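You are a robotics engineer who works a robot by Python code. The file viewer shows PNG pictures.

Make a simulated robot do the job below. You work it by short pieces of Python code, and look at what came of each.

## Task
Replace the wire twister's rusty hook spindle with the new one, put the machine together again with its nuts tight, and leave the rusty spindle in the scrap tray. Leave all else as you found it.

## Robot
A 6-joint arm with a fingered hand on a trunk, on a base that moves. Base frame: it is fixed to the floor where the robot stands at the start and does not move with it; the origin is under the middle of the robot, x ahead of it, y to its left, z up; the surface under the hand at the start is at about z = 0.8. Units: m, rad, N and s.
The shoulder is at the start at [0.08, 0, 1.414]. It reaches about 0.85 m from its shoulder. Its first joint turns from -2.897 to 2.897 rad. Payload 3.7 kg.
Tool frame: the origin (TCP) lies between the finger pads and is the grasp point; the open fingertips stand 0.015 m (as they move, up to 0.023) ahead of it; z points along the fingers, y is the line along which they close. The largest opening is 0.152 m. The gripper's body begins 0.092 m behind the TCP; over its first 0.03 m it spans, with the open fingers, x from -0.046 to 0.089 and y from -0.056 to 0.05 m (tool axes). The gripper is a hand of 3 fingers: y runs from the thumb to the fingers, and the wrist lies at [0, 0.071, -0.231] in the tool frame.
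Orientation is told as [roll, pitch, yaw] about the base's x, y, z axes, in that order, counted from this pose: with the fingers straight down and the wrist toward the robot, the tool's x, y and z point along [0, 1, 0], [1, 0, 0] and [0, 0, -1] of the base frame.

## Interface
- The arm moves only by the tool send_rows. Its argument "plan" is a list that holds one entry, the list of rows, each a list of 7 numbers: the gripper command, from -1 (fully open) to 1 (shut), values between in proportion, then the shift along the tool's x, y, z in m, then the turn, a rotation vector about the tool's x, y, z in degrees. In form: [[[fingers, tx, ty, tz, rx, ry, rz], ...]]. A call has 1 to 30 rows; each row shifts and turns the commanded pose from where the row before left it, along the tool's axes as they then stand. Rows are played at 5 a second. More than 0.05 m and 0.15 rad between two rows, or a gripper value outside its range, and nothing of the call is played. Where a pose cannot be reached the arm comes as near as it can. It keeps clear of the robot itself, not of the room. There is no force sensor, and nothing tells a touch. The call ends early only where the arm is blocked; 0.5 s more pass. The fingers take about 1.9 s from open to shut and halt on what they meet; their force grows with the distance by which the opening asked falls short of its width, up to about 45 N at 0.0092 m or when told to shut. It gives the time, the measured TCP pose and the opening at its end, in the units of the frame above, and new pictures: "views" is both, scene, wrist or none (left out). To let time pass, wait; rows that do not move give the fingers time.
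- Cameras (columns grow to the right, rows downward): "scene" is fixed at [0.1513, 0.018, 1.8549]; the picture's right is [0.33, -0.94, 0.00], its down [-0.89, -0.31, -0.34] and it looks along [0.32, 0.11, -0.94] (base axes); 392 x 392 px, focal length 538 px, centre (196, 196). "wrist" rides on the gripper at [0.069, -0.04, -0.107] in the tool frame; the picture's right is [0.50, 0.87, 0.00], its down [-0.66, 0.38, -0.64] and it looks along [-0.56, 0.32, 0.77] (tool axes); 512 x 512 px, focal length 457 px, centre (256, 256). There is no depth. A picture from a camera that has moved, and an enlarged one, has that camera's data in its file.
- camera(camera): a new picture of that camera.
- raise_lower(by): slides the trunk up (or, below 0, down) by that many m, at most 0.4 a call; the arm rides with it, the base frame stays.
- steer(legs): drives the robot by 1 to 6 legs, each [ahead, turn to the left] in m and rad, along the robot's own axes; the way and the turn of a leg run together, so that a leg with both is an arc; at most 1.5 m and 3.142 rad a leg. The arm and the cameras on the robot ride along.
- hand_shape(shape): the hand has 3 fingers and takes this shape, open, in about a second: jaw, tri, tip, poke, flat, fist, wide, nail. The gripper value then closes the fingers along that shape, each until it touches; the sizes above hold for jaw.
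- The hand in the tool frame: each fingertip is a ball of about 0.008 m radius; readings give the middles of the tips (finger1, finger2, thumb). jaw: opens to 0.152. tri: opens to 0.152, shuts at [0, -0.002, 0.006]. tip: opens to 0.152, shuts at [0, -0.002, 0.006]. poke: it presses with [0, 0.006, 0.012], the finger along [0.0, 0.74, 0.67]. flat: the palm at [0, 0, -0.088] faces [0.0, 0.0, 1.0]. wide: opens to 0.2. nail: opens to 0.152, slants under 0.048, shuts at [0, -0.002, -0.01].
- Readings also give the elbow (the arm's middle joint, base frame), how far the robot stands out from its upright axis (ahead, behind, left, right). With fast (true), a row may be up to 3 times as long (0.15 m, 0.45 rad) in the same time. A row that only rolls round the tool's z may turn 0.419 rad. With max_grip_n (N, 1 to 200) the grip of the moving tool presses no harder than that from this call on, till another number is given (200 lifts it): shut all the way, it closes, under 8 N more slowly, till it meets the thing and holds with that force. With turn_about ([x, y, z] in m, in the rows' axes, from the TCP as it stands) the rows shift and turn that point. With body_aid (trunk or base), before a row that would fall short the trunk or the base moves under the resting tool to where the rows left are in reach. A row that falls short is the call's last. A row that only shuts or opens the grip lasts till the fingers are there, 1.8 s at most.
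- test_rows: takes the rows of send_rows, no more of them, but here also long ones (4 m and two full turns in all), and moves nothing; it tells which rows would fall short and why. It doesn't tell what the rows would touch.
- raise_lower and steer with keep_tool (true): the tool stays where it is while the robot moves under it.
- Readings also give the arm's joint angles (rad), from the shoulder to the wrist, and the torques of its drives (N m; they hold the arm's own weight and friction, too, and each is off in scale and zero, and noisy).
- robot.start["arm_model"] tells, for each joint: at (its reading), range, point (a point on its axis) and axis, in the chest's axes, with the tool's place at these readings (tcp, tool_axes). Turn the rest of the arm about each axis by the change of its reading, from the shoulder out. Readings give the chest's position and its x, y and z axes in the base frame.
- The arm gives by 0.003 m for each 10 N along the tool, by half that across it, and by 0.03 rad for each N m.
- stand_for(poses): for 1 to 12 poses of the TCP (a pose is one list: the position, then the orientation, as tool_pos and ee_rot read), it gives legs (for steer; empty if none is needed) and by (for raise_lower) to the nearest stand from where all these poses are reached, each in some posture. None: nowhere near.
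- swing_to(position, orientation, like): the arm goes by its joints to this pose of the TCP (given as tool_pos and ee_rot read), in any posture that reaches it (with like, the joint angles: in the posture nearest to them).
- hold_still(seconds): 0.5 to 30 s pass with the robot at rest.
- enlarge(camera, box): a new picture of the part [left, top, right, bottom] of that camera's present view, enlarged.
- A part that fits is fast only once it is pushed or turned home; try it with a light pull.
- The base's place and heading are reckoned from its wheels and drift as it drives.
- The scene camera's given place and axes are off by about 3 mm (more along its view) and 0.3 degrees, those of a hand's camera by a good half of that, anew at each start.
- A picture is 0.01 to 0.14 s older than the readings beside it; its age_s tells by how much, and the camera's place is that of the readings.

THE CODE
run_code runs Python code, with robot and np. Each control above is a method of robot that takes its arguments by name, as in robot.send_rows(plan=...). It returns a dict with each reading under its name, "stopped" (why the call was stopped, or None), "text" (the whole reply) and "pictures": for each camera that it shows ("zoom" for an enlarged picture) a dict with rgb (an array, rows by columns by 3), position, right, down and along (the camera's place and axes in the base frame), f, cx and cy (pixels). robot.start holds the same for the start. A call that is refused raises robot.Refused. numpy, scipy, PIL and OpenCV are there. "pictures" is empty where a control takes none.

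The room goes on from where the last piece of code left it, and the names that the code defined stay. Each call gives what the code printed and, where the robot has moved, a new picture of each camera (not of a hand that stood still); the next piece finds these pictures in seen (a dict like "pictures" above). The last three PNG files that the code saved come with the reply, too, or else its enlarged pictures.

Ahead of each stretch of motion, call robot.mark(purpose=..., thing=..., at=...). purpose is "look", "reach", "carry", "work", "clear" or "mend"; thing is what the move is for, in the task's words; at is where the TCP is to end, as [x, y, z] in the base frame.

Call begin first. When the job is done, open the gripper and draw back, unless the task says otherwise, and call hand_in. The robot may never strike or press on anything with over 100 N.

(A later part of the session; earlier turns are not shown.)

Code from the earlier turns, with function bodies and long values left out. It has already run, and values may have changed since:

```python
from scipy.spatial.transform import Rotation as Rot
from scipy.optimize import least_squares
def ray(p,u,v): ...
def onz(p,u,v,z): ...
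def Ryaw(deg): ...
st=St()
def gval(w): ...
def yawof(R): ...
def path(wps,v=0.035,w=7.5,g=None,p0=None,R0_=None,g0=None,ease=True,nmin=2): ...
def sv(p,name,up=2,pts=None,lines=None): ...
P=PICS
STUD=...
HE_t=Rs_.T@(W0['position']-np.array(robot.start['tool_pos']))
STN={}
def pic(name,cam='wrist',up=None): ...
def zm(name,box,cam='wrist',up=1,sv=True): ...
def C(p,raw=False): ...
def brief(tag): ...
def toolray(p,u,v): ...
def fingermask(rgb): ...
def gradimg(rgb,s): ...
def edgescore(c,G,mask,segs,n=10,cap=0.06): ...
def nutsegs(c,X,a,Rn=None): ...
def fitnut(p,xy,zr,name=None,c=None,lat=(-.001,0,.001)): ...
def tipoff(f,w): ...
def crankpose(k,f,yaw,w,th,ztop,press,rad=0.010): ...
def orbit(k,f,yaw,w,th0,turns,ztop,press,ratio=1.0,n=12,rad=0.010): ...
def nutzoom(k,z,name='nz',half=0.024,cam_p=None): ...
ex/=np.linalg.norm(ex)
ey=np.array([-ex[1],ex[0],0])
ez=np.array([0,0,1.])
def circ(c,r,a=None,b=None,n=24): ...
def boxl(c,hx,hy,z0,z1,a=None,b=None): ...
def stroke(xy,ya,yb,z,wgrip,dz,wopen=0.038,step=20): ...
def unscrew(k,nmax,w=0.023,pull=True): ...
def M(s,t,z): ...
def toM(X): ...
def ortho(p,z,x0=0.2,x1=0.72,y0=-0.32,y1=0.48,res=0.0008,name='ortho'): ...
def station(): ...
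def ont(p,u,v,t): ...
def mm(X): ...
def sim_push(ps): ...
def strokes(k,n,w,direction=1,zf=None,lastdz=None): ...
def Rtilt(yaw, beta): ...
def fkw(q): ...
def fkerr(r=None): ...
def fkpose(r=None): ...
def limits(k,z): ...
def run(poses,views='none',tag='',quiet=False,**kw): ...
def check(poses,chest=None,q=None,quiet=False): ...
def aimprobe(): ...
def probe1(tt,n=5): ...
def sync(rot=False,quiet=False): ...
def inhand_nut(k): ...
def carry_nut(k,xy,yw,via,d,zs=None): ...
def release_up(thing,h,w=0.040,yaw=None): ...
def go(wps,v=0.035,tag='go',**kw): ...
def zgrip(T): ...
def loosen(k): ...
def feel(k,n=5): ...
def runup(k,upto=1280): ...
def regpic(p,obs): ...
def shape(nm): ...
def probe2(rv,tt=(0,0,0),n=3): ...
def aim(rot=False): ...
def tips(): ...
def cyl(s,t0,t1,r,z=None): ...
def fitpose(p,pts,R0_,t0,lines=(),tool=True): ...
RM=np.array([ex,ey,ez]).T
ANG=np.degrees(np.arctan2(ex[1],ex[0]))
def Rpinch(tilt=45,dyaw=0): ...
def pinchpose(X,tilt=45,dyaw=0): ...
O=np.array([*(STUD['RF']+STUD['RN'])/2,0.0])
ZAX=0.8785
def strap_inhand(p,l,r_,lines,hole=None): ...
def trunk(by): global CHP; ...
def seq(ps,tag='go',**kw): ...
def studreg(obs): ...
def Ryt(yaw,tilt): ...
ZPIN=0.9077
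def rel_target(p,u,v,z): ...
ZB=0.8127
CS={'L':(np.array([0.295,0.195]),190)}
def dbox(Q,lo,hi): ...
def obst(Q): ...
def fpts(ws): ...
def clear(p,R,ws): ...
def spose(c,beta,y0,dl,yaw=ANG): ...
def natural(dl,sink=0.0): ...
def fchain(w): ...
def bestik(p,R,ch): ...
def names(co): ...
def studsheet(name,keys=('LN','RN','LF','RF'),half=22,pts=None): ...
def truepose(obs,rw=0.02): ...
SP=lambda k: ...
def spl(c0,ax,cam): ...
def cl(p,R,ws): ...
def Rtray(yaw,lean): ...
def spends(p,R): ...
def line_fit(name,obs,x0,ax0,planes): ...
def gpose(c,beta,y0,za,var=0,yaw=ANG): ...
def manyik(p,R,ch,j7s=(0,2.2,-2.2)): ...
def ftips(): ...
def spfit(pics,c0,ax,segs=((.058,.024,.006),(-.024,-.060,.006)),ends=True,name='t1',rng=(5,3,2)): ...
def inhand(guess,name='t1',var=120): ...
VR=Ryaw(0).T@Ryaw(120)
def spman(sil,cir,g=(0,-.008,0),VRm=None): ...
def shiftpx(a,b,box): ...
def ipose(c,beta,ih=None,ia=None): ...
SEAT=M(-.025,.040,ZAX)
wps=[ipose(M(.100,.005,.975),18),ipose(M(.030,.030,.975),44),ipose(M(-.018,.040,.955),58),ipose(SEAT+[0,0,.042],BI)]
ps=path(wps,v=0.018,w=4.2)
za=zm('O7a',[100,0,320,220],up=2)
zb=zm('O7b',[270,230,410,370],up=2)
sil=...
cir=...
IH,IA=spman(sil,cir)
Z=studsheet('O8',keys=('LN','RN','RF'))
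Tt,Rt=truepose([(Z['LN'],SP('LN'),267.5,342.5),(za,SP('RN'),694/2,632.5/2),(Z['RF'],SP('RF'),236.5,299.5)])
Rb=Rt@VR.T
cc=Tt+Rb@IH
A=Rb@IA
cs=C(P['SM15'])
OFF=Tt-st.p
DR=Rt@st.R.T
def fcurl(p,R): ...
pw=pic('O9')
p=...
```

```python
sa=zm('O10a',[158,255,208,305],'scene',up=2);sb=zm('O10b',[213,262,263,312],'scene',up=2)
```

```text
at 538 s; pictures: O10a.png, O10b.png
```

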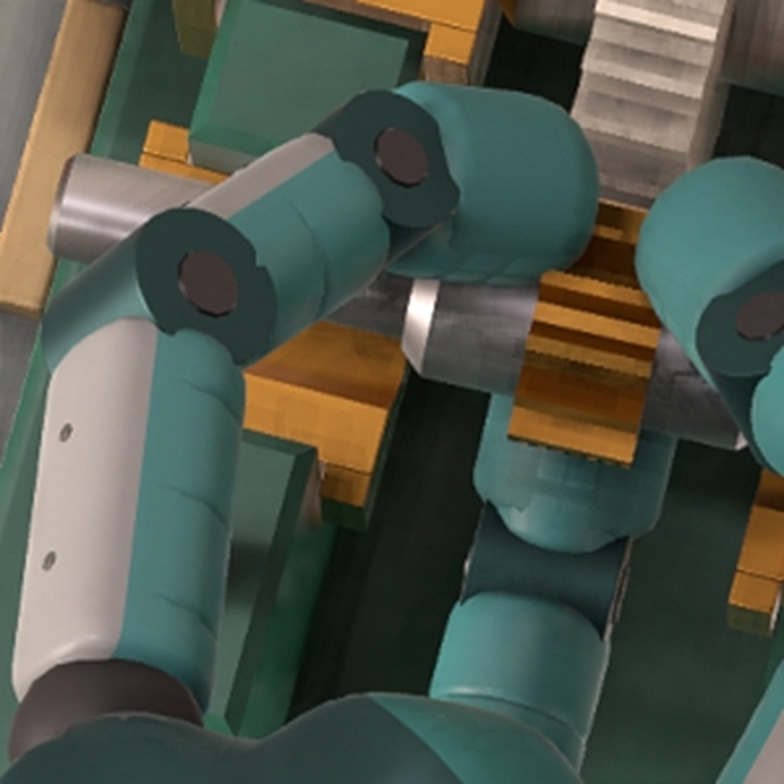

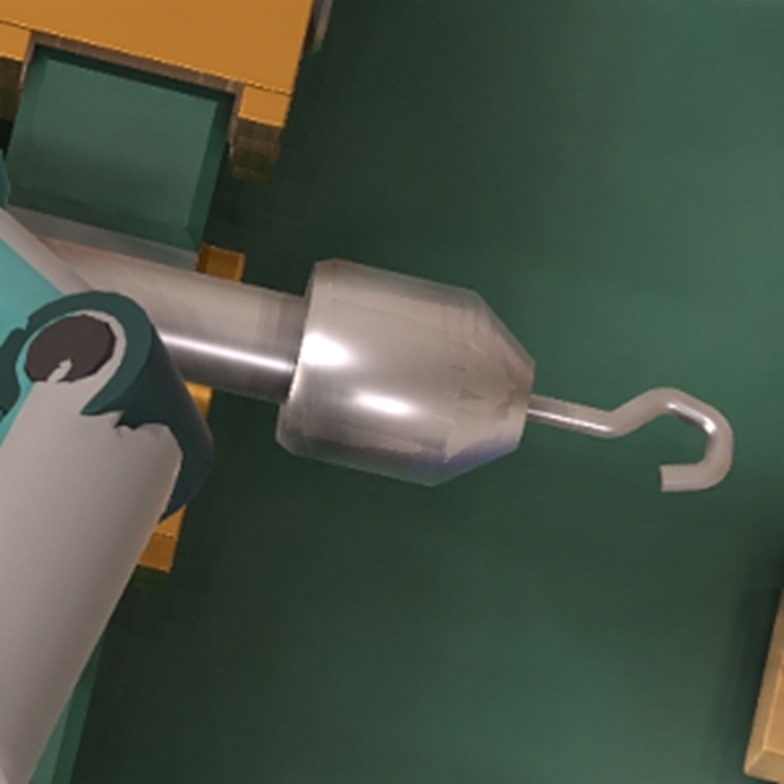

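```python
def spworld(T_,R_,sil,cir,c0):
    def rays(pp,u,v):
        if pp['cam']=='scene': o,d=ray(C(pp),u/2,v/2)
        else: o,d=toolray(pp,u/2,v/2);o=T_+R_@o;d=R_@d
        return o,d/np.linalg.norm(d)
    S=[(rays(pp,u,v),r,pp['cam']) for pp,u,v,r in sil];Cc=[(rays(pp,u,v),t,r) for pp,u,v,t,r in cir]
    def AX_(x): A=ey+ex*x[3]+ez*x[4];return A/np.linalg.norm(A)
    def f(x):
        A=AX_(x);res=[]
        for (o,d),r,cm in S:
            n=np.cross(d,A);n/=np.linalg.norm(n);res.append(abs((o-x[:3])@n)-r-(x[5] if r>0 else 0))
        for (o,d),t,r in Cc:
            a=np.cross(A,[0,0,1.]);a/=np.linalg.norm(a);Q=circ(x[:3]+A*t,r,a,np.cross(A,a),1440)-o
            res.append(0.5*np.linalg.norm(np.cross(Q,d),axis=1).min())
        return np.array(res)*1000
    s=least_squares(f,np.r_[c0,0,0,0],x_scale=[.001]*3+[.02]*2+[.0002]);A=AX_(s.x)
    print('pinion',mm(s.x[:3]),'axis (s,z) deg',np.degrees(s.x[3:5]).round(2),'dr',(s.x[5]*1000).round(2),'res',np.abs(s.fun).max().round(2),'at bearings',mm(s.x[:3]+A*.04),mm(s.x[:3]-A*.04));return s.x[:3],A
sil2=sil+[(sa,u,v,.006) for u,v in((85,154),(210,184),(58,257),(90,265))]+[(sa,u,v,.0095) for u,v in((425,375),(510,396),(650,428),(735,449))]+[(sb,u,v,.006) for u,v in((100,250),(305,297),(190,381),(283,403))]
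cir2=cir+[(sa,515,405,.007,.014),(sa,641,420,-.007,.014),(sa,534,320,.007,.014),(sa,659,340,-.007,.014)]
cc,A=spworld(Tt,Rt,sil2,cir2,cc)
IH=Rb.T@(cc-Tt);IA=Rb.T@A;print((IH*1000).round(1),np.degrees(IA[1:]).round(2))
for b in (60,62):
    for h in(.005,.003,0.001):
        p,R=ipose(SEAT+[0,0,h],b,ia=IA);print(b,h,fcurl(p,R))
```

```text
pinion [-25.   39.3 919.4] axis (s,z) deg [-1.68  1.44] dr 0.01 res 0.28 at bearings [-26.2  79.2 920.4] [-23.8  -0.7 918.4]
[ 0.3 -8.3  0. ] [ 0.48 -1.83]
60 0.005 {'stud': 3.1, 'gear': -3.2}
60 0.003 {'cpill': 5.5, 'stud': 1.7, 'gear': -3.8}
60 0.001 {'cpill': 4.7, 'stud': 0.3, 'gear': -4.3}
62 0.005 {'stud': 1.4, 'gear': -2.8}
62 0.003 {'stud': -0.1, 'gear': -3.4}
62 0.001 {'cpill': 5.2, 'stud': -1.4, 'gear': -3.9}
at 538 s; pictures: none, as the robot has not moved
```

```python
BI=60.5
def icmd(h,ds=0,dt=0):
    p,R=ipose(SEAT+ex*ds+ey*(0.0003+dt)+[0,0,h],BI,ia=IA);return p-OFF,DR.T@R
robot.mark(purpose='carry',thing='new hook spindle',at=list(icmd(0.002)[0]))
ps=path([icmd(.022,-.001),icmd(.004,0)],v=0.008)
seq(ps,'lower');ftips();sync(True)
sa=zm('O11a',[158,250,238,330],'scene',up=2)
za=zm('O11b',[100,0,320,220],up=2);zb=zm('O11c',[270,230,410,370],up=2)
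```

```text
check: n 6 worst 0.0 margin 0.678 max dq 0.05 end q [-0.8  -0.17  0.    1.2  -1.62 -1.33 -0.19]
lower t 539.3 fk [-2.9 -1.2  0. ] [-0.1 -0.   0. ] rd [-2.1 -0.7 -1.4] gap 0.0291 tq [-0.17, 3.97, -0.77, 4.7, -1.06, -0.62, 0.1] ch 1.4764
   rho [24.1 13.1 11.7] z [4.7 0.7 1. ] ang [ 30. 153. -87.]
   sync [ 0. -0.  0.] [ 0.01  0.07 -0.05]
at 549 s; pictures: scene, wrist, O11a.png, O11b.png, O11c.png
```

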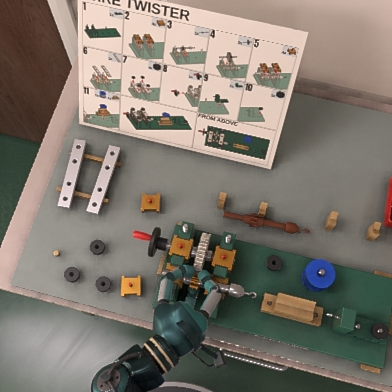

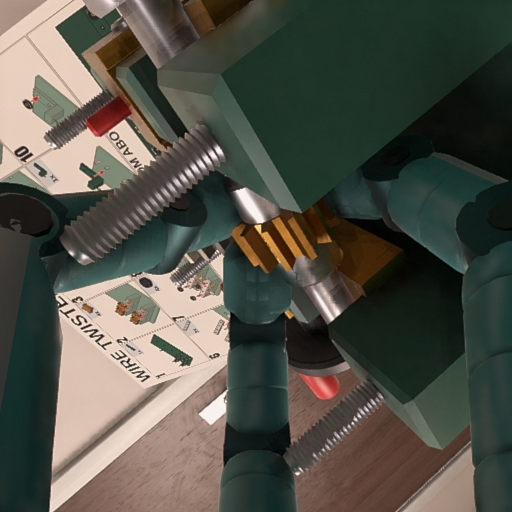

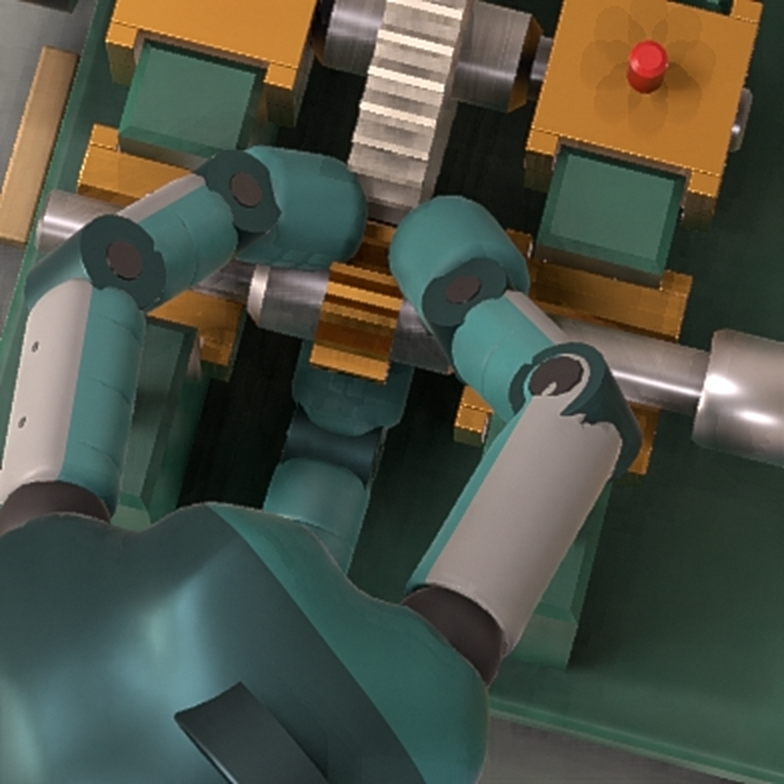

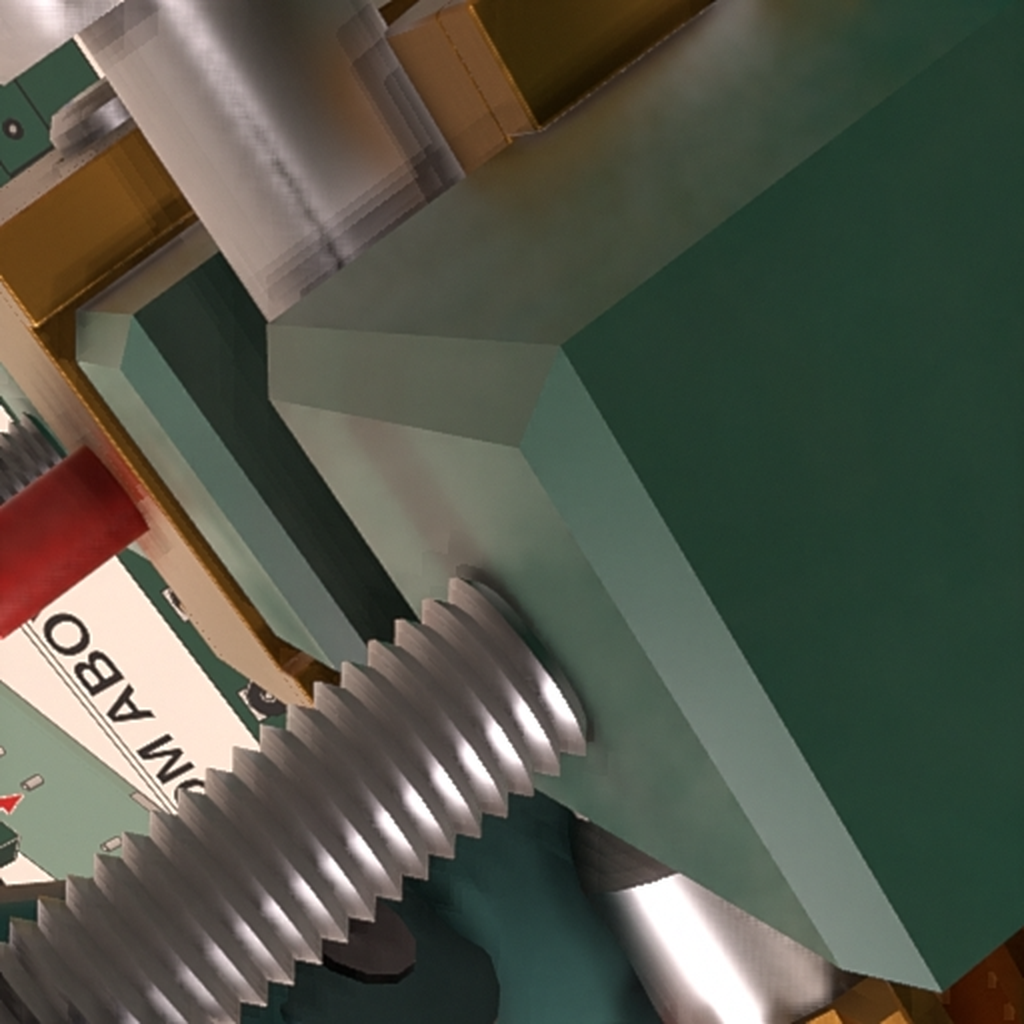

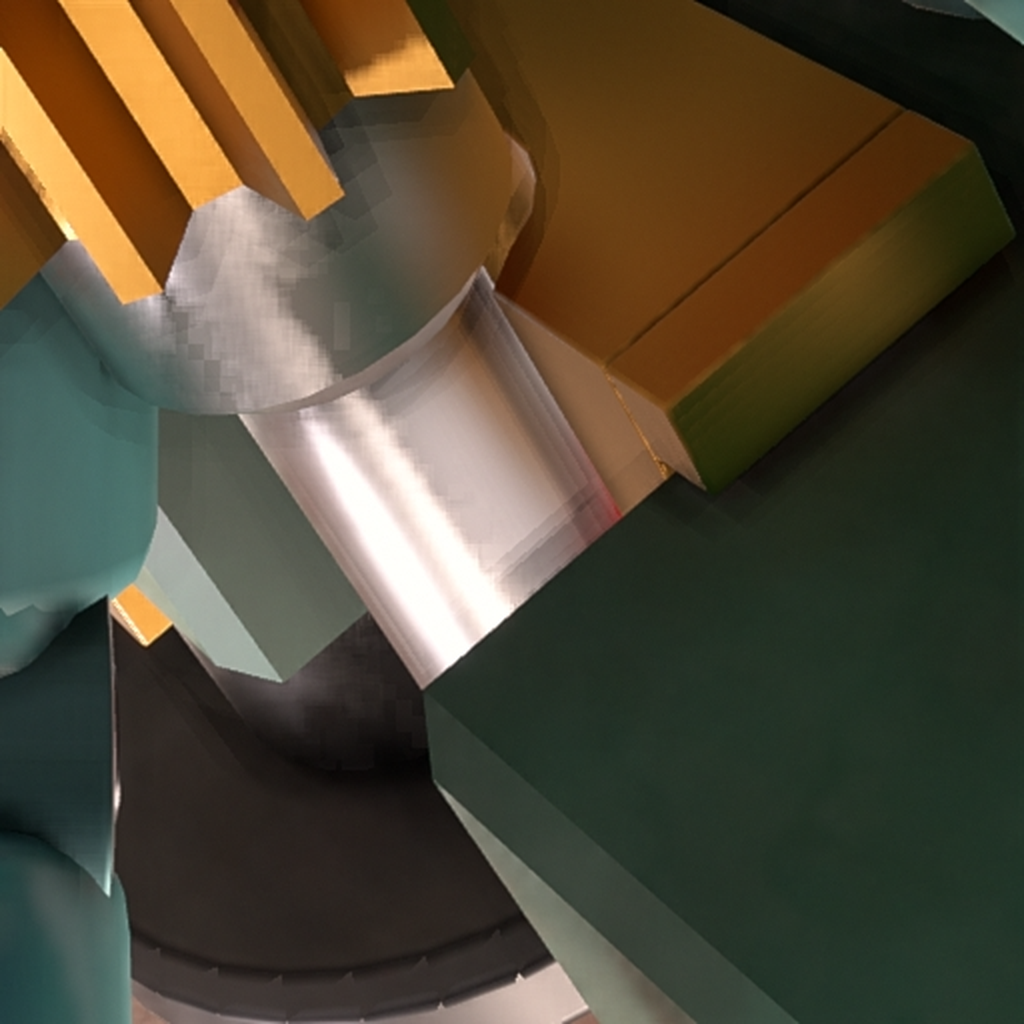

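```python
x0=st.p.copy();zt=st.R[:,2].copy()
run([(x0+[0,0,-.0015],st.R,st.g),(x0+[0,0,-.0028],st.R,st.g)],quiet=True);brief('seat');ftips()
robot.mark(purpose='clear',thing='new hook spindle',at=list(x0-zt*0.03+[0,0,0.03]))
run([(x0+[0,0,-.002]-zt*.002,st.R,gval(0.044)),(x0+[0,0,-.001]-zt*.006,st.R,gval(0.048))],quiet=True);brief('open');ftips()
sa=zm('O12a',[158,250,258,350],'scene',up=2)
p=pic('O12');c=C(p,raw=True);c['position']=c['position']+RM@np.array([1.5,-.5,-1.4])/1000
sv(c,'t1',2,lines=spl(SEAT,ey,c),pts=[SP(k) for k in STUD])
```

```text
seat t 554.3 fk [-3.1 -0.5  1.2] [ 0.1 -0.2  0.1] rd [-2.5 -1.5 -1.5] gap 0.0292 tq [-0.32, 2.47, -0.67, 2.97, -0.49, -0.02, -0.22] ch 1.4764
   rho [23.5 13.1 13.6] z [5.2 0.7 0.5] ang [ 32. 153. -89.]
open t 555.6 fk [-2.1 -0.8  0.5] [-0.1 -0.1  0.1] rd [-0.3 -2.1 -1.2] gap 0.0401 tq [-0.35, 2.36, -1.14, 4.06, -0.97, -0.58, -0.02] ch 1.4763
   rho [30.3 19.9 20.4] z [6.4 2.3 3.1] ang [ 31. 148. -90.]
at 556 s; pictures: scene, wrist, O12a.png, t1.png
```

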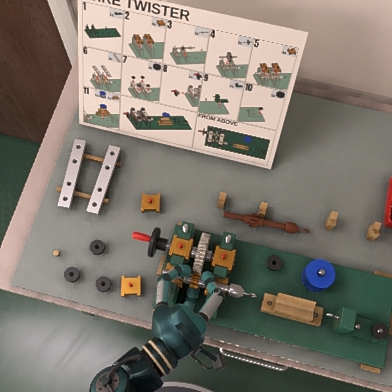

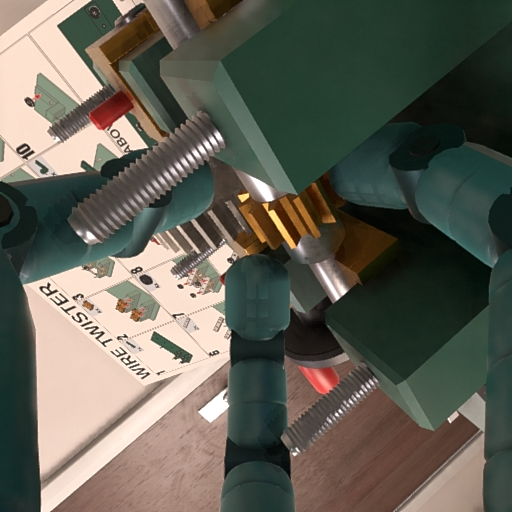

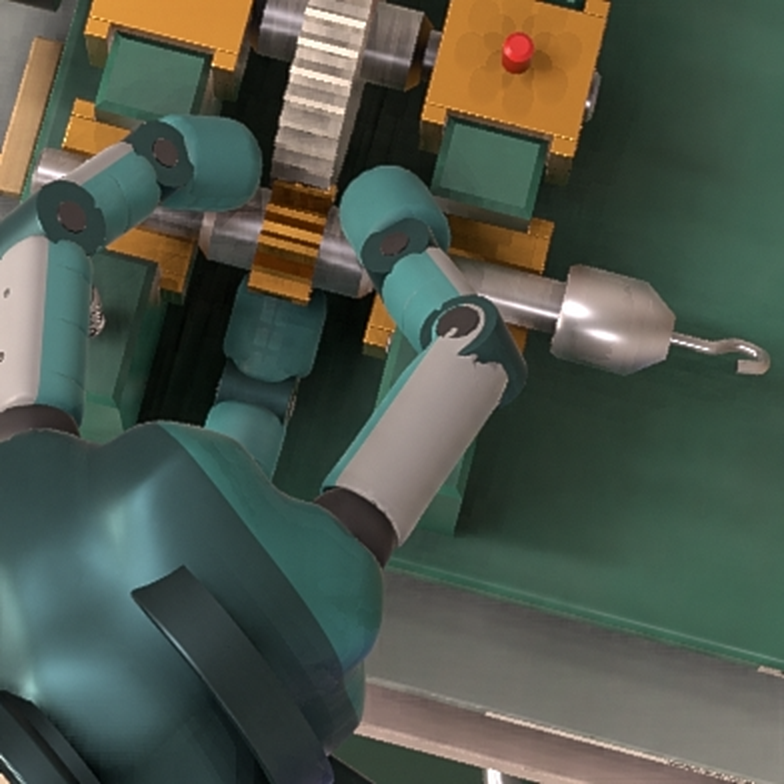

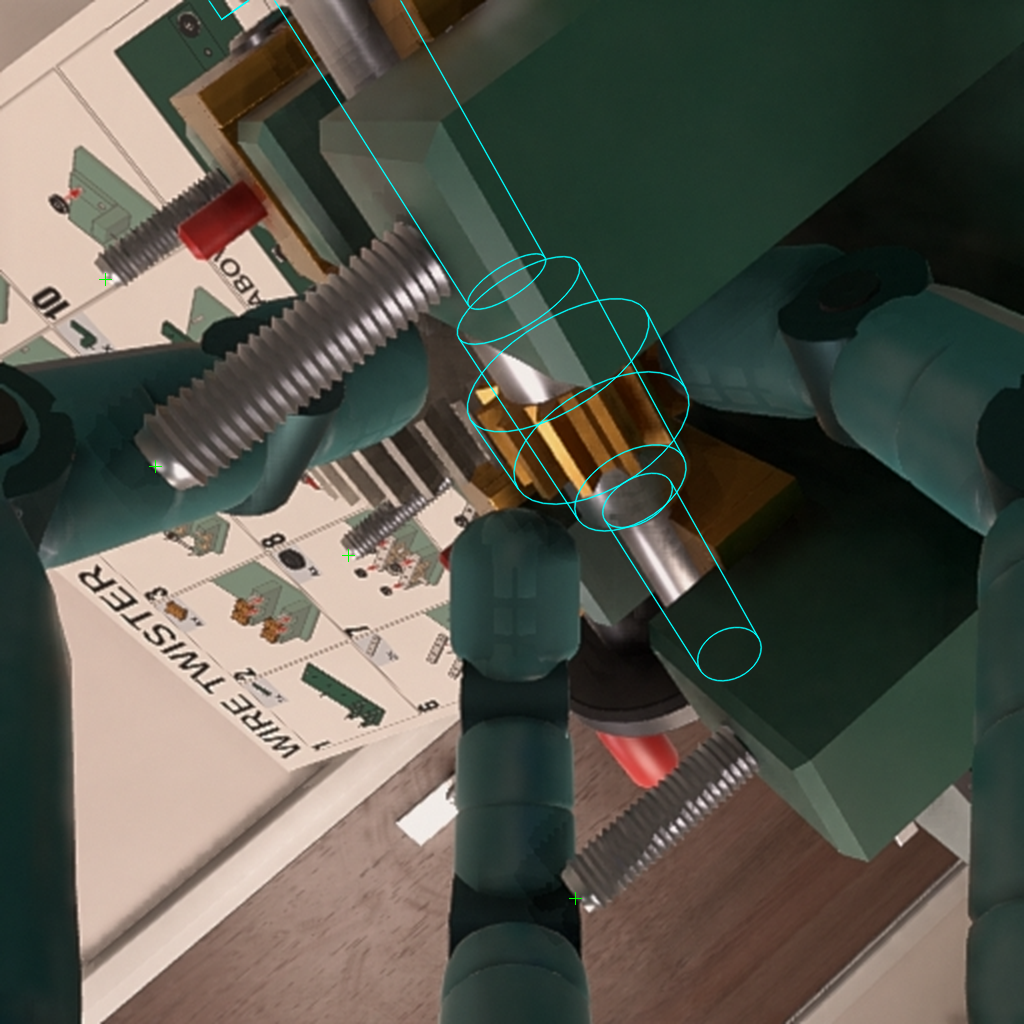

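```python
sync(True);x0=st.p.copy();R0_=st.R.copy()
zc=zm('SC3',[111,266,151,306],'scene',up=2)
ZPB=ZB+ZPIN-ZAX
PL=np.array([*CS['Laim'][0][:2],ZPB])+[-0.001,-0.001,0]
robot.mark(purpose='clear',thing='new hook spindle',at=list(x0-ex*.012+[0,0,.045]))
ps=path([(x0-ex*.007+[0,0,.005],R0_,gval(0.048)),(x0-ex*.012+[0,0,.019],R0_),(x0-ex*.010+[0,0,.048],Ryt(126,56))],v=0.012,ease=False)
for p,R,g in ps:
    Q=mm(p+OFF+R@fchain(0.048)[0][0]);print(mm(p),cl(p+OFF,R,(.048,)*3),round(np.hypot(Q[0]+25,Q[2]-878.5)-24.7,1))
wps=[((0.325,0.115,0.965),Ryt(150,30),gval(0.03)),((0.30,0.18,0.935),Ryt(180,7),gval(0.023)),(PL+[0,0,0.032],190,gval(0.023))]
ps2=path(wps,v=0.03,p0=ps[-1][0],R0_=ps[-1][1],g0=ps[-1][2])
for i,(p,R,g) in enumerate(ps2): print(i,mm(p),min(clear(p,R,((1-g)*.076,)*3).values()),mm(p+R@HE_t),check(ps+ps2[:i+1],quiet=True)[2].round(2))
```

```text
sync [-0.1  0.   0. ] [-0.01  0.    0.  ]
[-33.3  41.9 898.8] {} 0.2
[-37.2  41.9 908.9] {} 0.5
[-37.3  41.9 919.2] {} 2.4
[-36.8  41.9 929.6] {} 7.6
[-35.4  41.9 940.3] {} 14.7
0 [-35.1  44.7 945.3] 23.5 [-141.9  -27.7  980.5] [-0.78 -0.33  0.    1.68 -1.46 -1.24 -0.65]
1 [-34.6  51.  953.5] 20.2 [-132.6  -25.4 1002.9] [-0.76 -0.34  0.    1.78 -1.38 -1.18 -0.88]
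2 [-34.   58.5 959.5] 18.2 [-121.7  -20.6 1022.2] [-0.73 -0.32  0.    1.85 -1.28 -1.14 -1.11]
3 [-33.4  66.8 963.3] 17.6 [-109.4  -13.4 1038.5] [-0.72 -0.29  0.    1.9  -1.18 -1.13 -1.34]
4 [-32.6  75.8 964.9] 17.5 [ -95.9   -4.  1051.5] [-0.71 -0.25  0.    1.93 -1.08 -1.14 -1.55]
5 [-32.9  86.4 964.3] 16.8 [ -81.6    5.3 1058.7] [-0.69 -0.22  0.    1.95 -0.97 -1.12 -1.74]
6 [-36.  100.1 961.2] 15.5 [ -69.2   18.2 1061.4] [-0.69 -0.19  0.    1.95 -0.86 -1.11 -1.91]
7 [-40.9 115.2 955.7] 17.0 [ -58.2   34.1 1060.6] [-0.7  -0.16  0.    1.94 -0.76 -1.12 -2.06]
8 [-46.3 129.7 948.2] 23.2 [ -47.5   51.3 1056.4] [-0.7  -0.12  0.    1.91 -0.66 -1.14 -2.19]
9 [-50.8 141.8 938.9] 29.1 [ -36.1   67.6 1049.1] [-0.71 -0.08  0.    1.87 -0.57 -1.15 -2.33]
10 [-53.6 150.3 923.4] 29.8 [ -25.5   79.7 1033.3] [-0.69 -0.05  0.    1.8  -0.48 -1.12 -2.43]
11 [-55.8 157.  891.8] 24.1 [ -15.8   89.7 1000.2] [-0.67 -0.03  0.    1.67 -0.41 -1.03 -2.5 ]
12 [-56.8 159.6 873.9] 19.6 [-11.   94.4 981.2] [-0.66 -0.01  0.    1.59 -0.37 -0.98 -2.54]
at 556 s; pictures: scene, wrist, SC3.png
```

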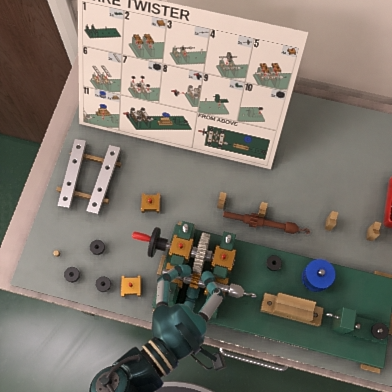

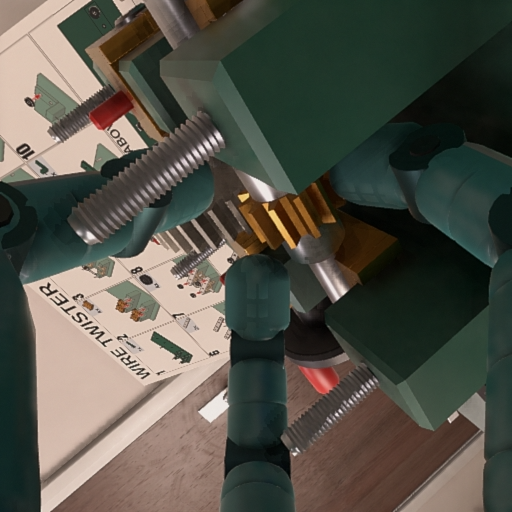

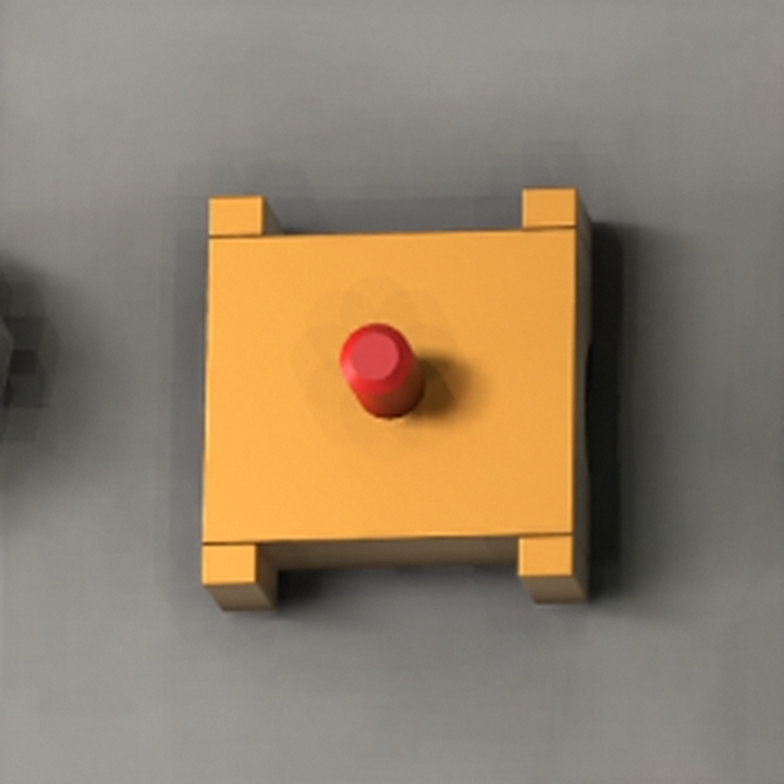

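```python
c=C(zc);ZCT=ZB+0.0161
Xp=onz(c,375/2,357/2,ZPB);q=[onz(c,u/2,v/2,ZCT) for u,v in((209,238),(576,229),(203,542),(572,533))]
d=(q[0]-q[1])+(q[2]-q[3]);angL=np.degrees(np.arctan2(-d[0],d[1]));print(Xp,np.mean(q,0),'angle',angL,'size',np.linalg.norm(q[0]-q[1]),np.linalg.norm(q[0]-q[2]))
PL=np.array([*Xp[:2],ZPB])
ps=path([(x0-ex*.009+[0,0,.005],R0_,gval(0.048)),(x0-ex*.014+[0,0,.020],R0_),(x0-ex*.010+[0,0,.048],Ryt(126,56))],v=0.013,ease=False)
seq(ps,'out')
robot.mark(purpose='reach',thing='left upper bearing half of the spindle',at=list(PL+[0,0,.002]))
go([((0.325,0.115,0.965),Ryt(150,30),gval(0.03)),((0.30,0.18,0.935),Ryt(180,7),gval(0.023)),(PL+[0,0,0.032],190,gval(0.023))],v=0.03)
sync(True);tips()
p=zm('Q1',[170,90,340,260]);z=zm('SM16',[150,215,270,335],'scene',up=2)
```

```text
[0.2943 0.194  0.8419] [0.2941 0.1939 0.8288] angle 20.870332087177896 size 0.035977814716231696 0.029793384158986698
  check: n 5 worst 0.0 margin 0.614 max dq 0.1 end q [-0.8  -0.32  0.    1.62 -1.49 -1.28 -0.53]
out t 557.4 fk [-2.1 -0.8  0.2] [ 0.  -0.1  0.2] rd [-1.3 -2.  -2. ] gap 0.0476 tq [0.49, 1.45, -0.14, 4.56, -0.76, -0.11, -0.05] ch 1.4754
  check: n 13 worst 0.0 margin 0.462 max dq 0.23 end q [-0.66 -0.01  0.    1.59 -0.37 -0.98 -2.54]
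go t 560.4 fk [-3.1 -2.5 -0.1] [ 0.2  0.3 -0.1] rd [-1.5 -3.2 -1.2] gap 0.0239 tq [-0.34, 5.88, 0.42, 5.16, -0.23, 0.69, -0.14] ch 1.4755
   sync [ 0.  0. -0.] [ 0.04 -0.06  0.05]
   tips rho [19.7 19.7 20.1] ang [ 31. 149. -90.] z [6. 6. 6.]
at 560 s; pictures: scene, wrist, Q1.png, SM16.png
```

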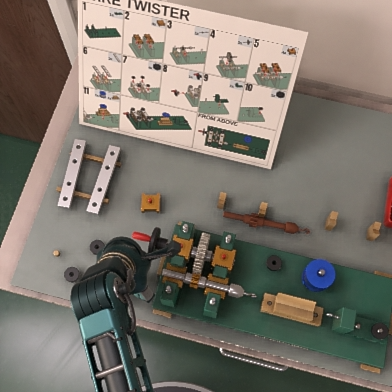

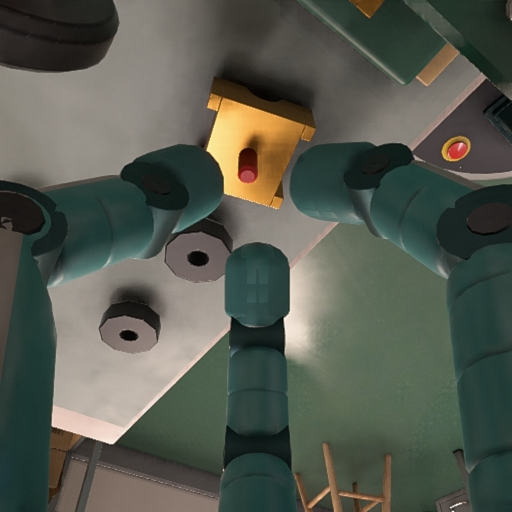

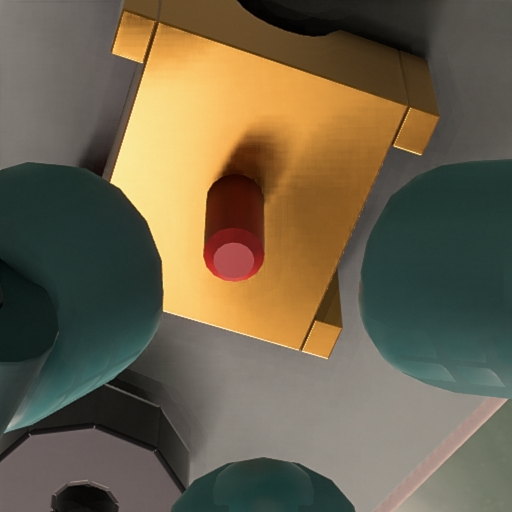

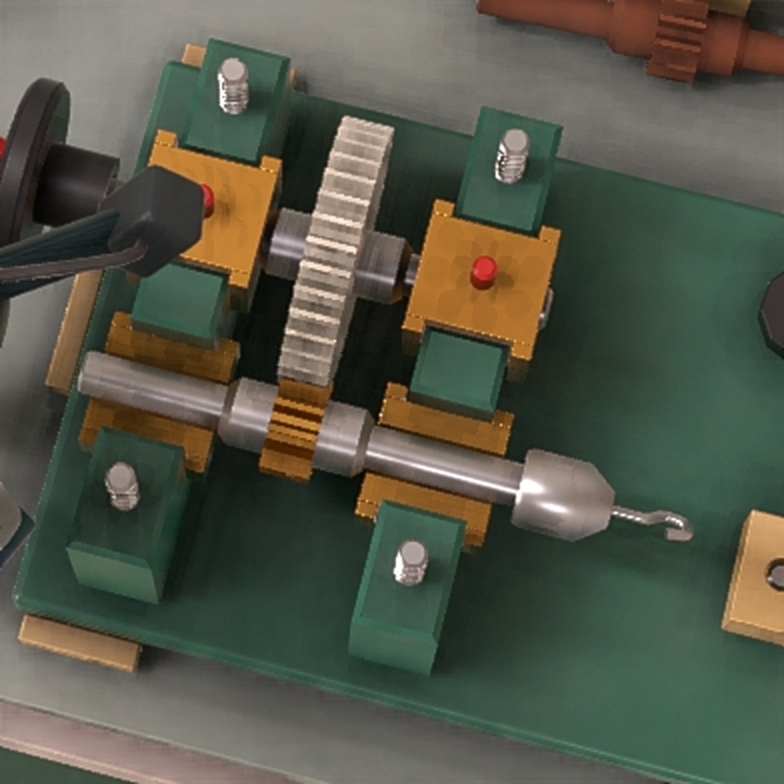

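```python
X=rel_target(P['Q1'],233.5,260,ZPB);print(X-st.p)
zg=ZPB+0.0022
X=np.array([X[0]-0.0004,X[1]-0.0004,zg])
go([((X[0],X[1],zg+0.012),190),(X,190)],v=0.012);sync()
p=zm('Q2',[170,130,340,300])
```

```text
seen at [-57.2 160.7 841.9] station-aim [-2.9 -1.9 -0.3]
[ 0.0018  0.0031 -0.032 ]
  check: n 4 worst 0.0 margin 0.472 max dq 0.05 end q [-0.67  0.02  0.    1.44 -0.41 -0.87 -2.48]
go t 561.7 fk [-2.4 -1.2  0.2] [-0.   0.2  0. ] rd [-1.4 -0.7 -0.9] gap 0.0244 tq [-0.49, 6.26, -0.13, 3.42, -0.11, 0.59, -0.05] ch 1.477
   sync [ 0.   0.1 -0.2]
at 567 s; pictures: scene, wrist, Q2.png
```

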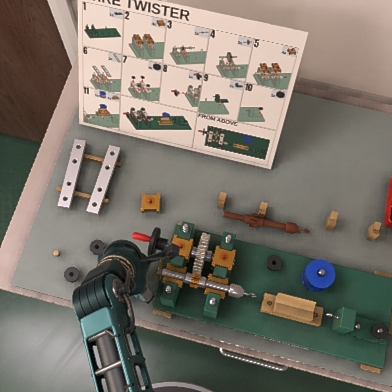

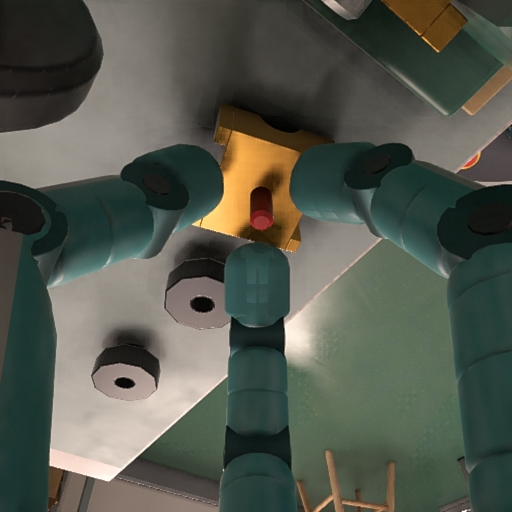

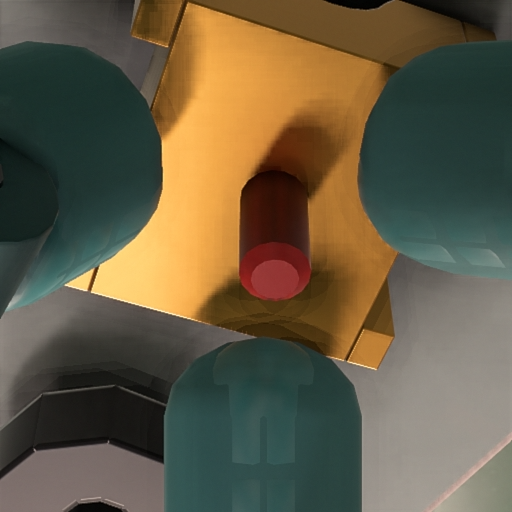

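```python
X=rel_target(P['Q2'],275,276,ZPB);d=(X-st.p)*[1,1,0];print(d)
X=st.p+d*0.8+[0,0,-0.0005]
run([(X,st.R,gval(0.012)),(X,st.R,1.0)],tag='grip',quiet=True,max_grip_n=14);brief('grip');ftips();sync()
YL=190-(angL-ANG)
tg=M(-.025,.080,ZPIN+0.002)
robot.mark(purpose='carry',thing='left upper bearing half of the spindle',at=list(tg))
x0=st.p.copy();OFFv=np.array([-0.0012,-0.0015,0])
wps=[(x0+[0,0,0.02],190,1.0,0.012),((0.305,0.182,0.925),186),((0.328,0.145,0.957),178),(tg-OFFv+[0,0,0.036],YL),(tg-OFFv+[0,0,0.023],YL,1.0,0.012)]
ps=path(wps,v=0.025)
for p,R,g in ps:
    B=np.array([mm(p+[0,0,-0.031]+R@[a,b,0]) for a in(-.019,0,.019) for b in(-.019,0,.019)]);print(mm(p),round(min(v.min() for v in obst(B).values()),1),min(clear(p,R,(.013,)*3).values()))
```

```text
seen at [-57.2 159.8 841.9] station-aim [-2.3 -1.   0.1]
[-0.0001 -0.0016 -0.    ]
grip t 572.1 fk [-1.9 -0.7  2. ] [ 0.1 -0.  -0. ] rd [-0.9 -0.6  0.4] gap 0.0092 tq [0.05, 5.22, -1.22, 4.48, -0.04, 0.41, -0.02] ch 1.477
   rho [10.3 10.7 15.6] z [5.9 6.5 6.7] ang [ 30. 148. -91.]
   sync [-0.1  0.   0. ] 
[-54.9 161.1 847.7] 4.0 18.4
[-54.9 161.1 859.9] 16.2 20.1
[-54.  159.5 878.8] 35.1 25.9
[-50.8 153.9 904.8] 37.4 28.4
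[-46.3 145.9 926.8] 33.7 28.1
[-37.1 131.  945.5] 29.0 27.4
[-27.8 111.1 956.7] 13.2 25.9
[-24.1  85.8 950. ] 11.5 19.2
[-23.7  81.4 938.8] 11.8 13.9
[-23.7  81.4 932.7] 7.7 12.1
at 572 s; pictures: scene, wrist
```

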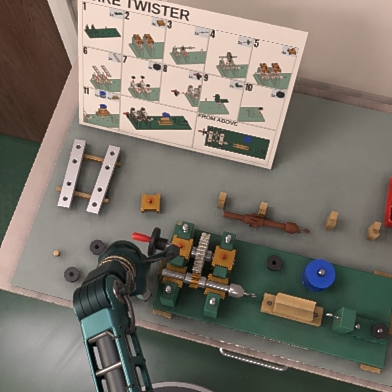

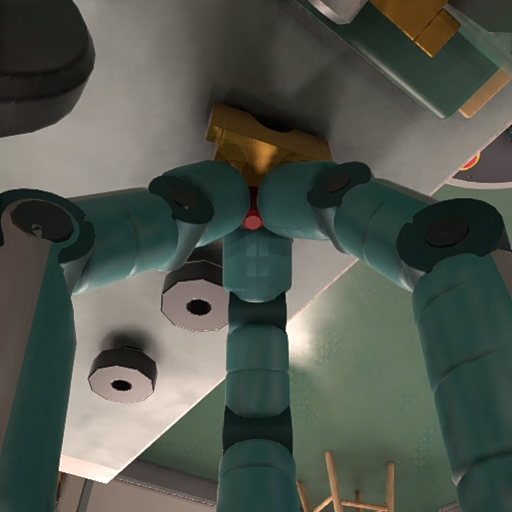

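```python
tips();p=zm('Q3',[170,130,340,300])
```

```text
tips rho [ 9.   7.1 11.9] ang [ 27. 146. -90.] z [4.9 4.9 3.9]
at 572 s; pictures: Q3.png
```

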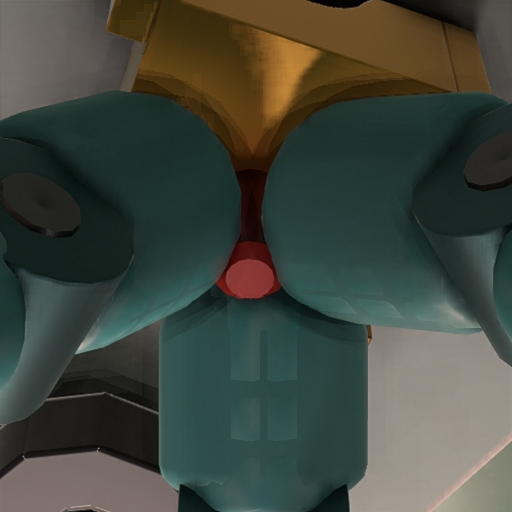

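```python
run(path([(x0+[0,0,0.015],190)],v=0.007,ease=False),quiet=True);brief('lift');ftips();sync();tips()
p=zm('Q4',[170,90,340,260])
```

```text
lift t 573.3 fk [-2.8 -0.5  1.1] [ 0.2 -0.1 -0. ] rd [-1.2 -1.7 -0.8] gap 0.0106 tq [-0.18, 6.9, -0.45, 5.26, -0.21, 0.49, -0.14] ch 1.4761
   rho [ 8.3  6.5 11.6] z [3.6 4.3 3.7] ang [ 37. 153. -92.]
   sync [0. 0. 0.] 
   tips rho [ 8.   6.7 11.9] ang [ 29. 154. -90.] z [3.9 3.9 3.9]
at 573 s; pictures: scene, wrist, Q4.png
```

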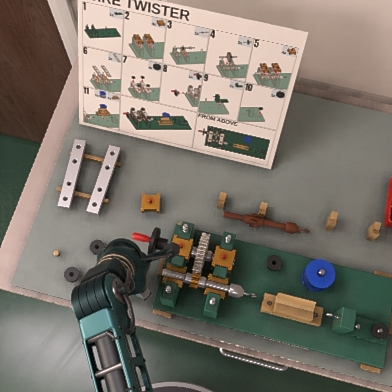

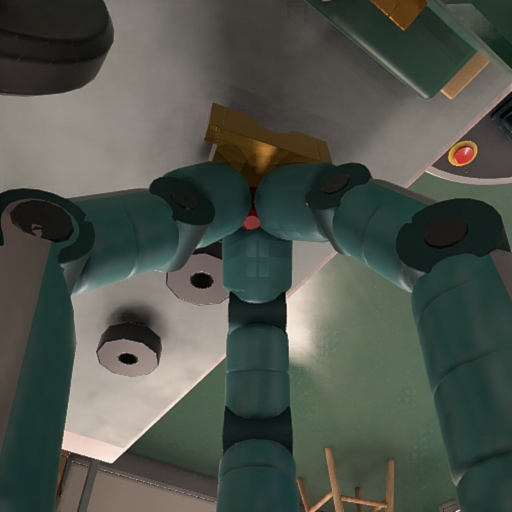

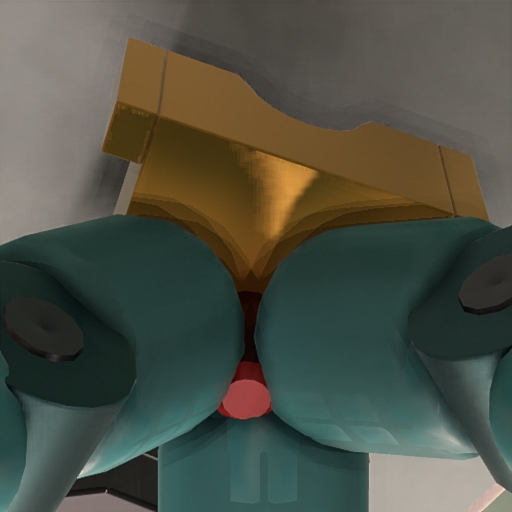

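```python
def capfit(p,px,yawrel):
    mod=dict(eb=(.0187,-.018,0),sb=(.0149,-.018,0),gb=(.006,-.018,0),gb2=(-.006,-.018,0),sb2=(-.0149,-.018,0),eb2=(-.0187,-.018,0),et=(.0187,-.018,.0161),st=(.0149,-.018,.0161),st2=(-.0149,-.018,.0161),et2=(-.0187,-.018,.0161),ei=(.0187,-.0128,.0161),si=(.0149,-.0128,.0161),ei2=(-.0187,-.0128,.0161),pin=(0,0,.0292))
    Rg=Ryaw(yawrel+ANG).T@RM
    R,t,res=fitpose(p,[(mod[k],*v) for k,v in px.items()],Rg,np.array([0,0,.031]))
    print('res',np.abs(res).max().round(1),'bottom centre in tool',(t*1000).round(1),'rot vs nominal',np.degrees(Rot.from_matrix(Rg.T@R).as_rotvec()).round(1));return R,t
CR,CT=capfit(P['Q4'],dict(eb=(129,39),sb=(168,49),sb2=(439,145),eb2=(472,156),et=(116,100),st=(159,116),st2=(454,215),ei=(103,150),si=(141,162),pin=(245,399)),YL-ANG)
def cappose(t,h):
    R=RM@CR.T;return M(-.025,t,ZAX+h)-R@CT,R
p,R=cappose(.080,0);print(mm(p),yawof(R),np.degrees(np.arccos(-R[2,2])))
```

```text
res 2.8 bottom centre in tool [ 1.6 -3.1 27.8] rot vs nominal [ 1.5  0.5 -0.5]
[-27.9  82.9 906.2] 174.4604039163012 1.5998876728437348
at 573 s; pictures: none, as the robot has not moved
```

```python
def capfit(p,px,yawrel,e=.019,b=.015):
    mod=dict(eb=(e,-.018,0),sb=(b,-.018,0),sb2=(-b,-.018,0),eb2=(-e,-.018,0),et=(e,-.018,.016),st=(b,-.018,.016),st2=(-b,-.018,.016),et2=(-e,-.018,.016),ei=(e,-.0128,.016),si=(b,-.0128,.016),ei2=(-e,-.0128,.016),lt=(b,.018,.016),lt2=(-b,.018,.016),le2=(-e,.018,.016),pin=(0,0,.029))
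    Rg=Ryaw(yawrel+ANG).T@RM
    R,t,res=fitpose(p,[(mod[k],*v) for k,v in px.items()],Rg,np.array([0,0,.031]))
    print('res',np.abs(res).max().round(1),'bottom centre in tool',(t*1000).round(1),'rot vs nominal',np.degrees(Rot.from_matrix(Rg.T@R).as_rotvec()).round(1));return R,t
R,t=capfit(P['Q1'],dict(et=(121,12),st=(159,22),st2=(409,107),et2=(438,117),ei=(111,53),ei2=(422,155),lt2=(301,351),le2=(330,360),pin=(233.5,260)),YL-ANG)
tp,tR=STN[P['Q1']['stn']];print('bottom z on bench',(tp+tR@t).round(4))
CR,CT=capfit(P['Q4'],dict(eb=(129,39),sb=(168,49),sb2=(439,145),eb2=(472,156),et=(116,100),st=(159,116),st2=(454,215),ei=(103,150),si=(141,162),pin=(245,399)),YL-ANG)
p,R=cappose(.080,0);print(mm(p),yawof(R),np.degrees(np.arccos(-R[2,2])))
```

```text
res 2.4 bottom centre in tool [-1.6 -2.9 60.3] rot vs nominal [-1.  -0.3  0.3]
bottom z on bench [0.294  0.1942 0.8133]
res 4.6 bottom centre in tool [ 1.3 -2.9 28.9] rot vs nominal [ 1.   0.2 -0.7]
[-27.7  82.3 907.3] 174.63187525606438 0.9748760809041294
at 573 s; pictures: none, as the robot has not moved
```

```python
CT=np.array([0.0010,-0.0027,0.0295])
pc,Rc=cappose(.080,0);OFFv=np.array([-0.0012,-0.0015,0.0])
wps=[((0.303,0.185,0.915),187),((0.326,0.150,0.957),179),(pc-OFFv+[0,0,0.037],Rc),(pc-OFFv+[0,0,0.022],Rc,1.0,0.012)]
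ps=path(wps,v=0.025)
for p,R,g in ps:
    B=np.array([mm(p+R@(CT+CR@[a,b,0])) for a in(-.019,0,.019) for b in(-.018,0,.018)]);print(mm(p),round(min(v.min() for v in obst(B).values()),1),min(clear(p,R,(.013,)*3).values()))
seq(ps,'carry');sync(True)
p=pic('Q5');z=zm('Q5a',[170,40,370,240],up=2)
c=C(p,raw=True);sv(c,'t1',2,pts=[SP(k) for k in STUD]+[M(.025,t,ZPIN) for t in(0,.0807)],lines=boxl(M(0,.08,0),.010,.012,.8785,.892)+boxl(M(-.0575,.08,0),.0175,.012,.8785,.892))
```

```text
[-54.6 160.5 870.7] 28.1 23.7
[-52.3 156.6 893.5] 40.2 27.5
[-48.8 150.4 913.8] 34.4 27.7
[-42.  140.4 934.4] 28.8 27.2
[-32.7 124.9 952.3] 22.2 28.6
[-27.6 106.4 956. ] 12.5 23.7
[-26.3  83.8 946.1] 11.4 15.6
[-26.3  83.3 935.8] 11.4 10.1
[-26.3  83.3 930. ] 6.5 8.7
  check: n 9 worst 0.0 margin 0.392 max dq 0.09 end q [-0.45 -0.    0.    1.79 -0.38 -1.2  -2.57]
carry t 575.6 fk [-3.9 -2.9  0. ] [-0. -0. -0.] rd [-1.5 -2.9 -2.3] gap 0.0106 tq [0.17, 7.34, -0.6, 5.22, -0.24, 0.69, -0.17] ch 1.4762
   sync [-0.   0.1 -0.1] [-0.06 -0.03 -0.01]
at 576 s; pictures: scene, wrist, Q5a.png, t1.png
```

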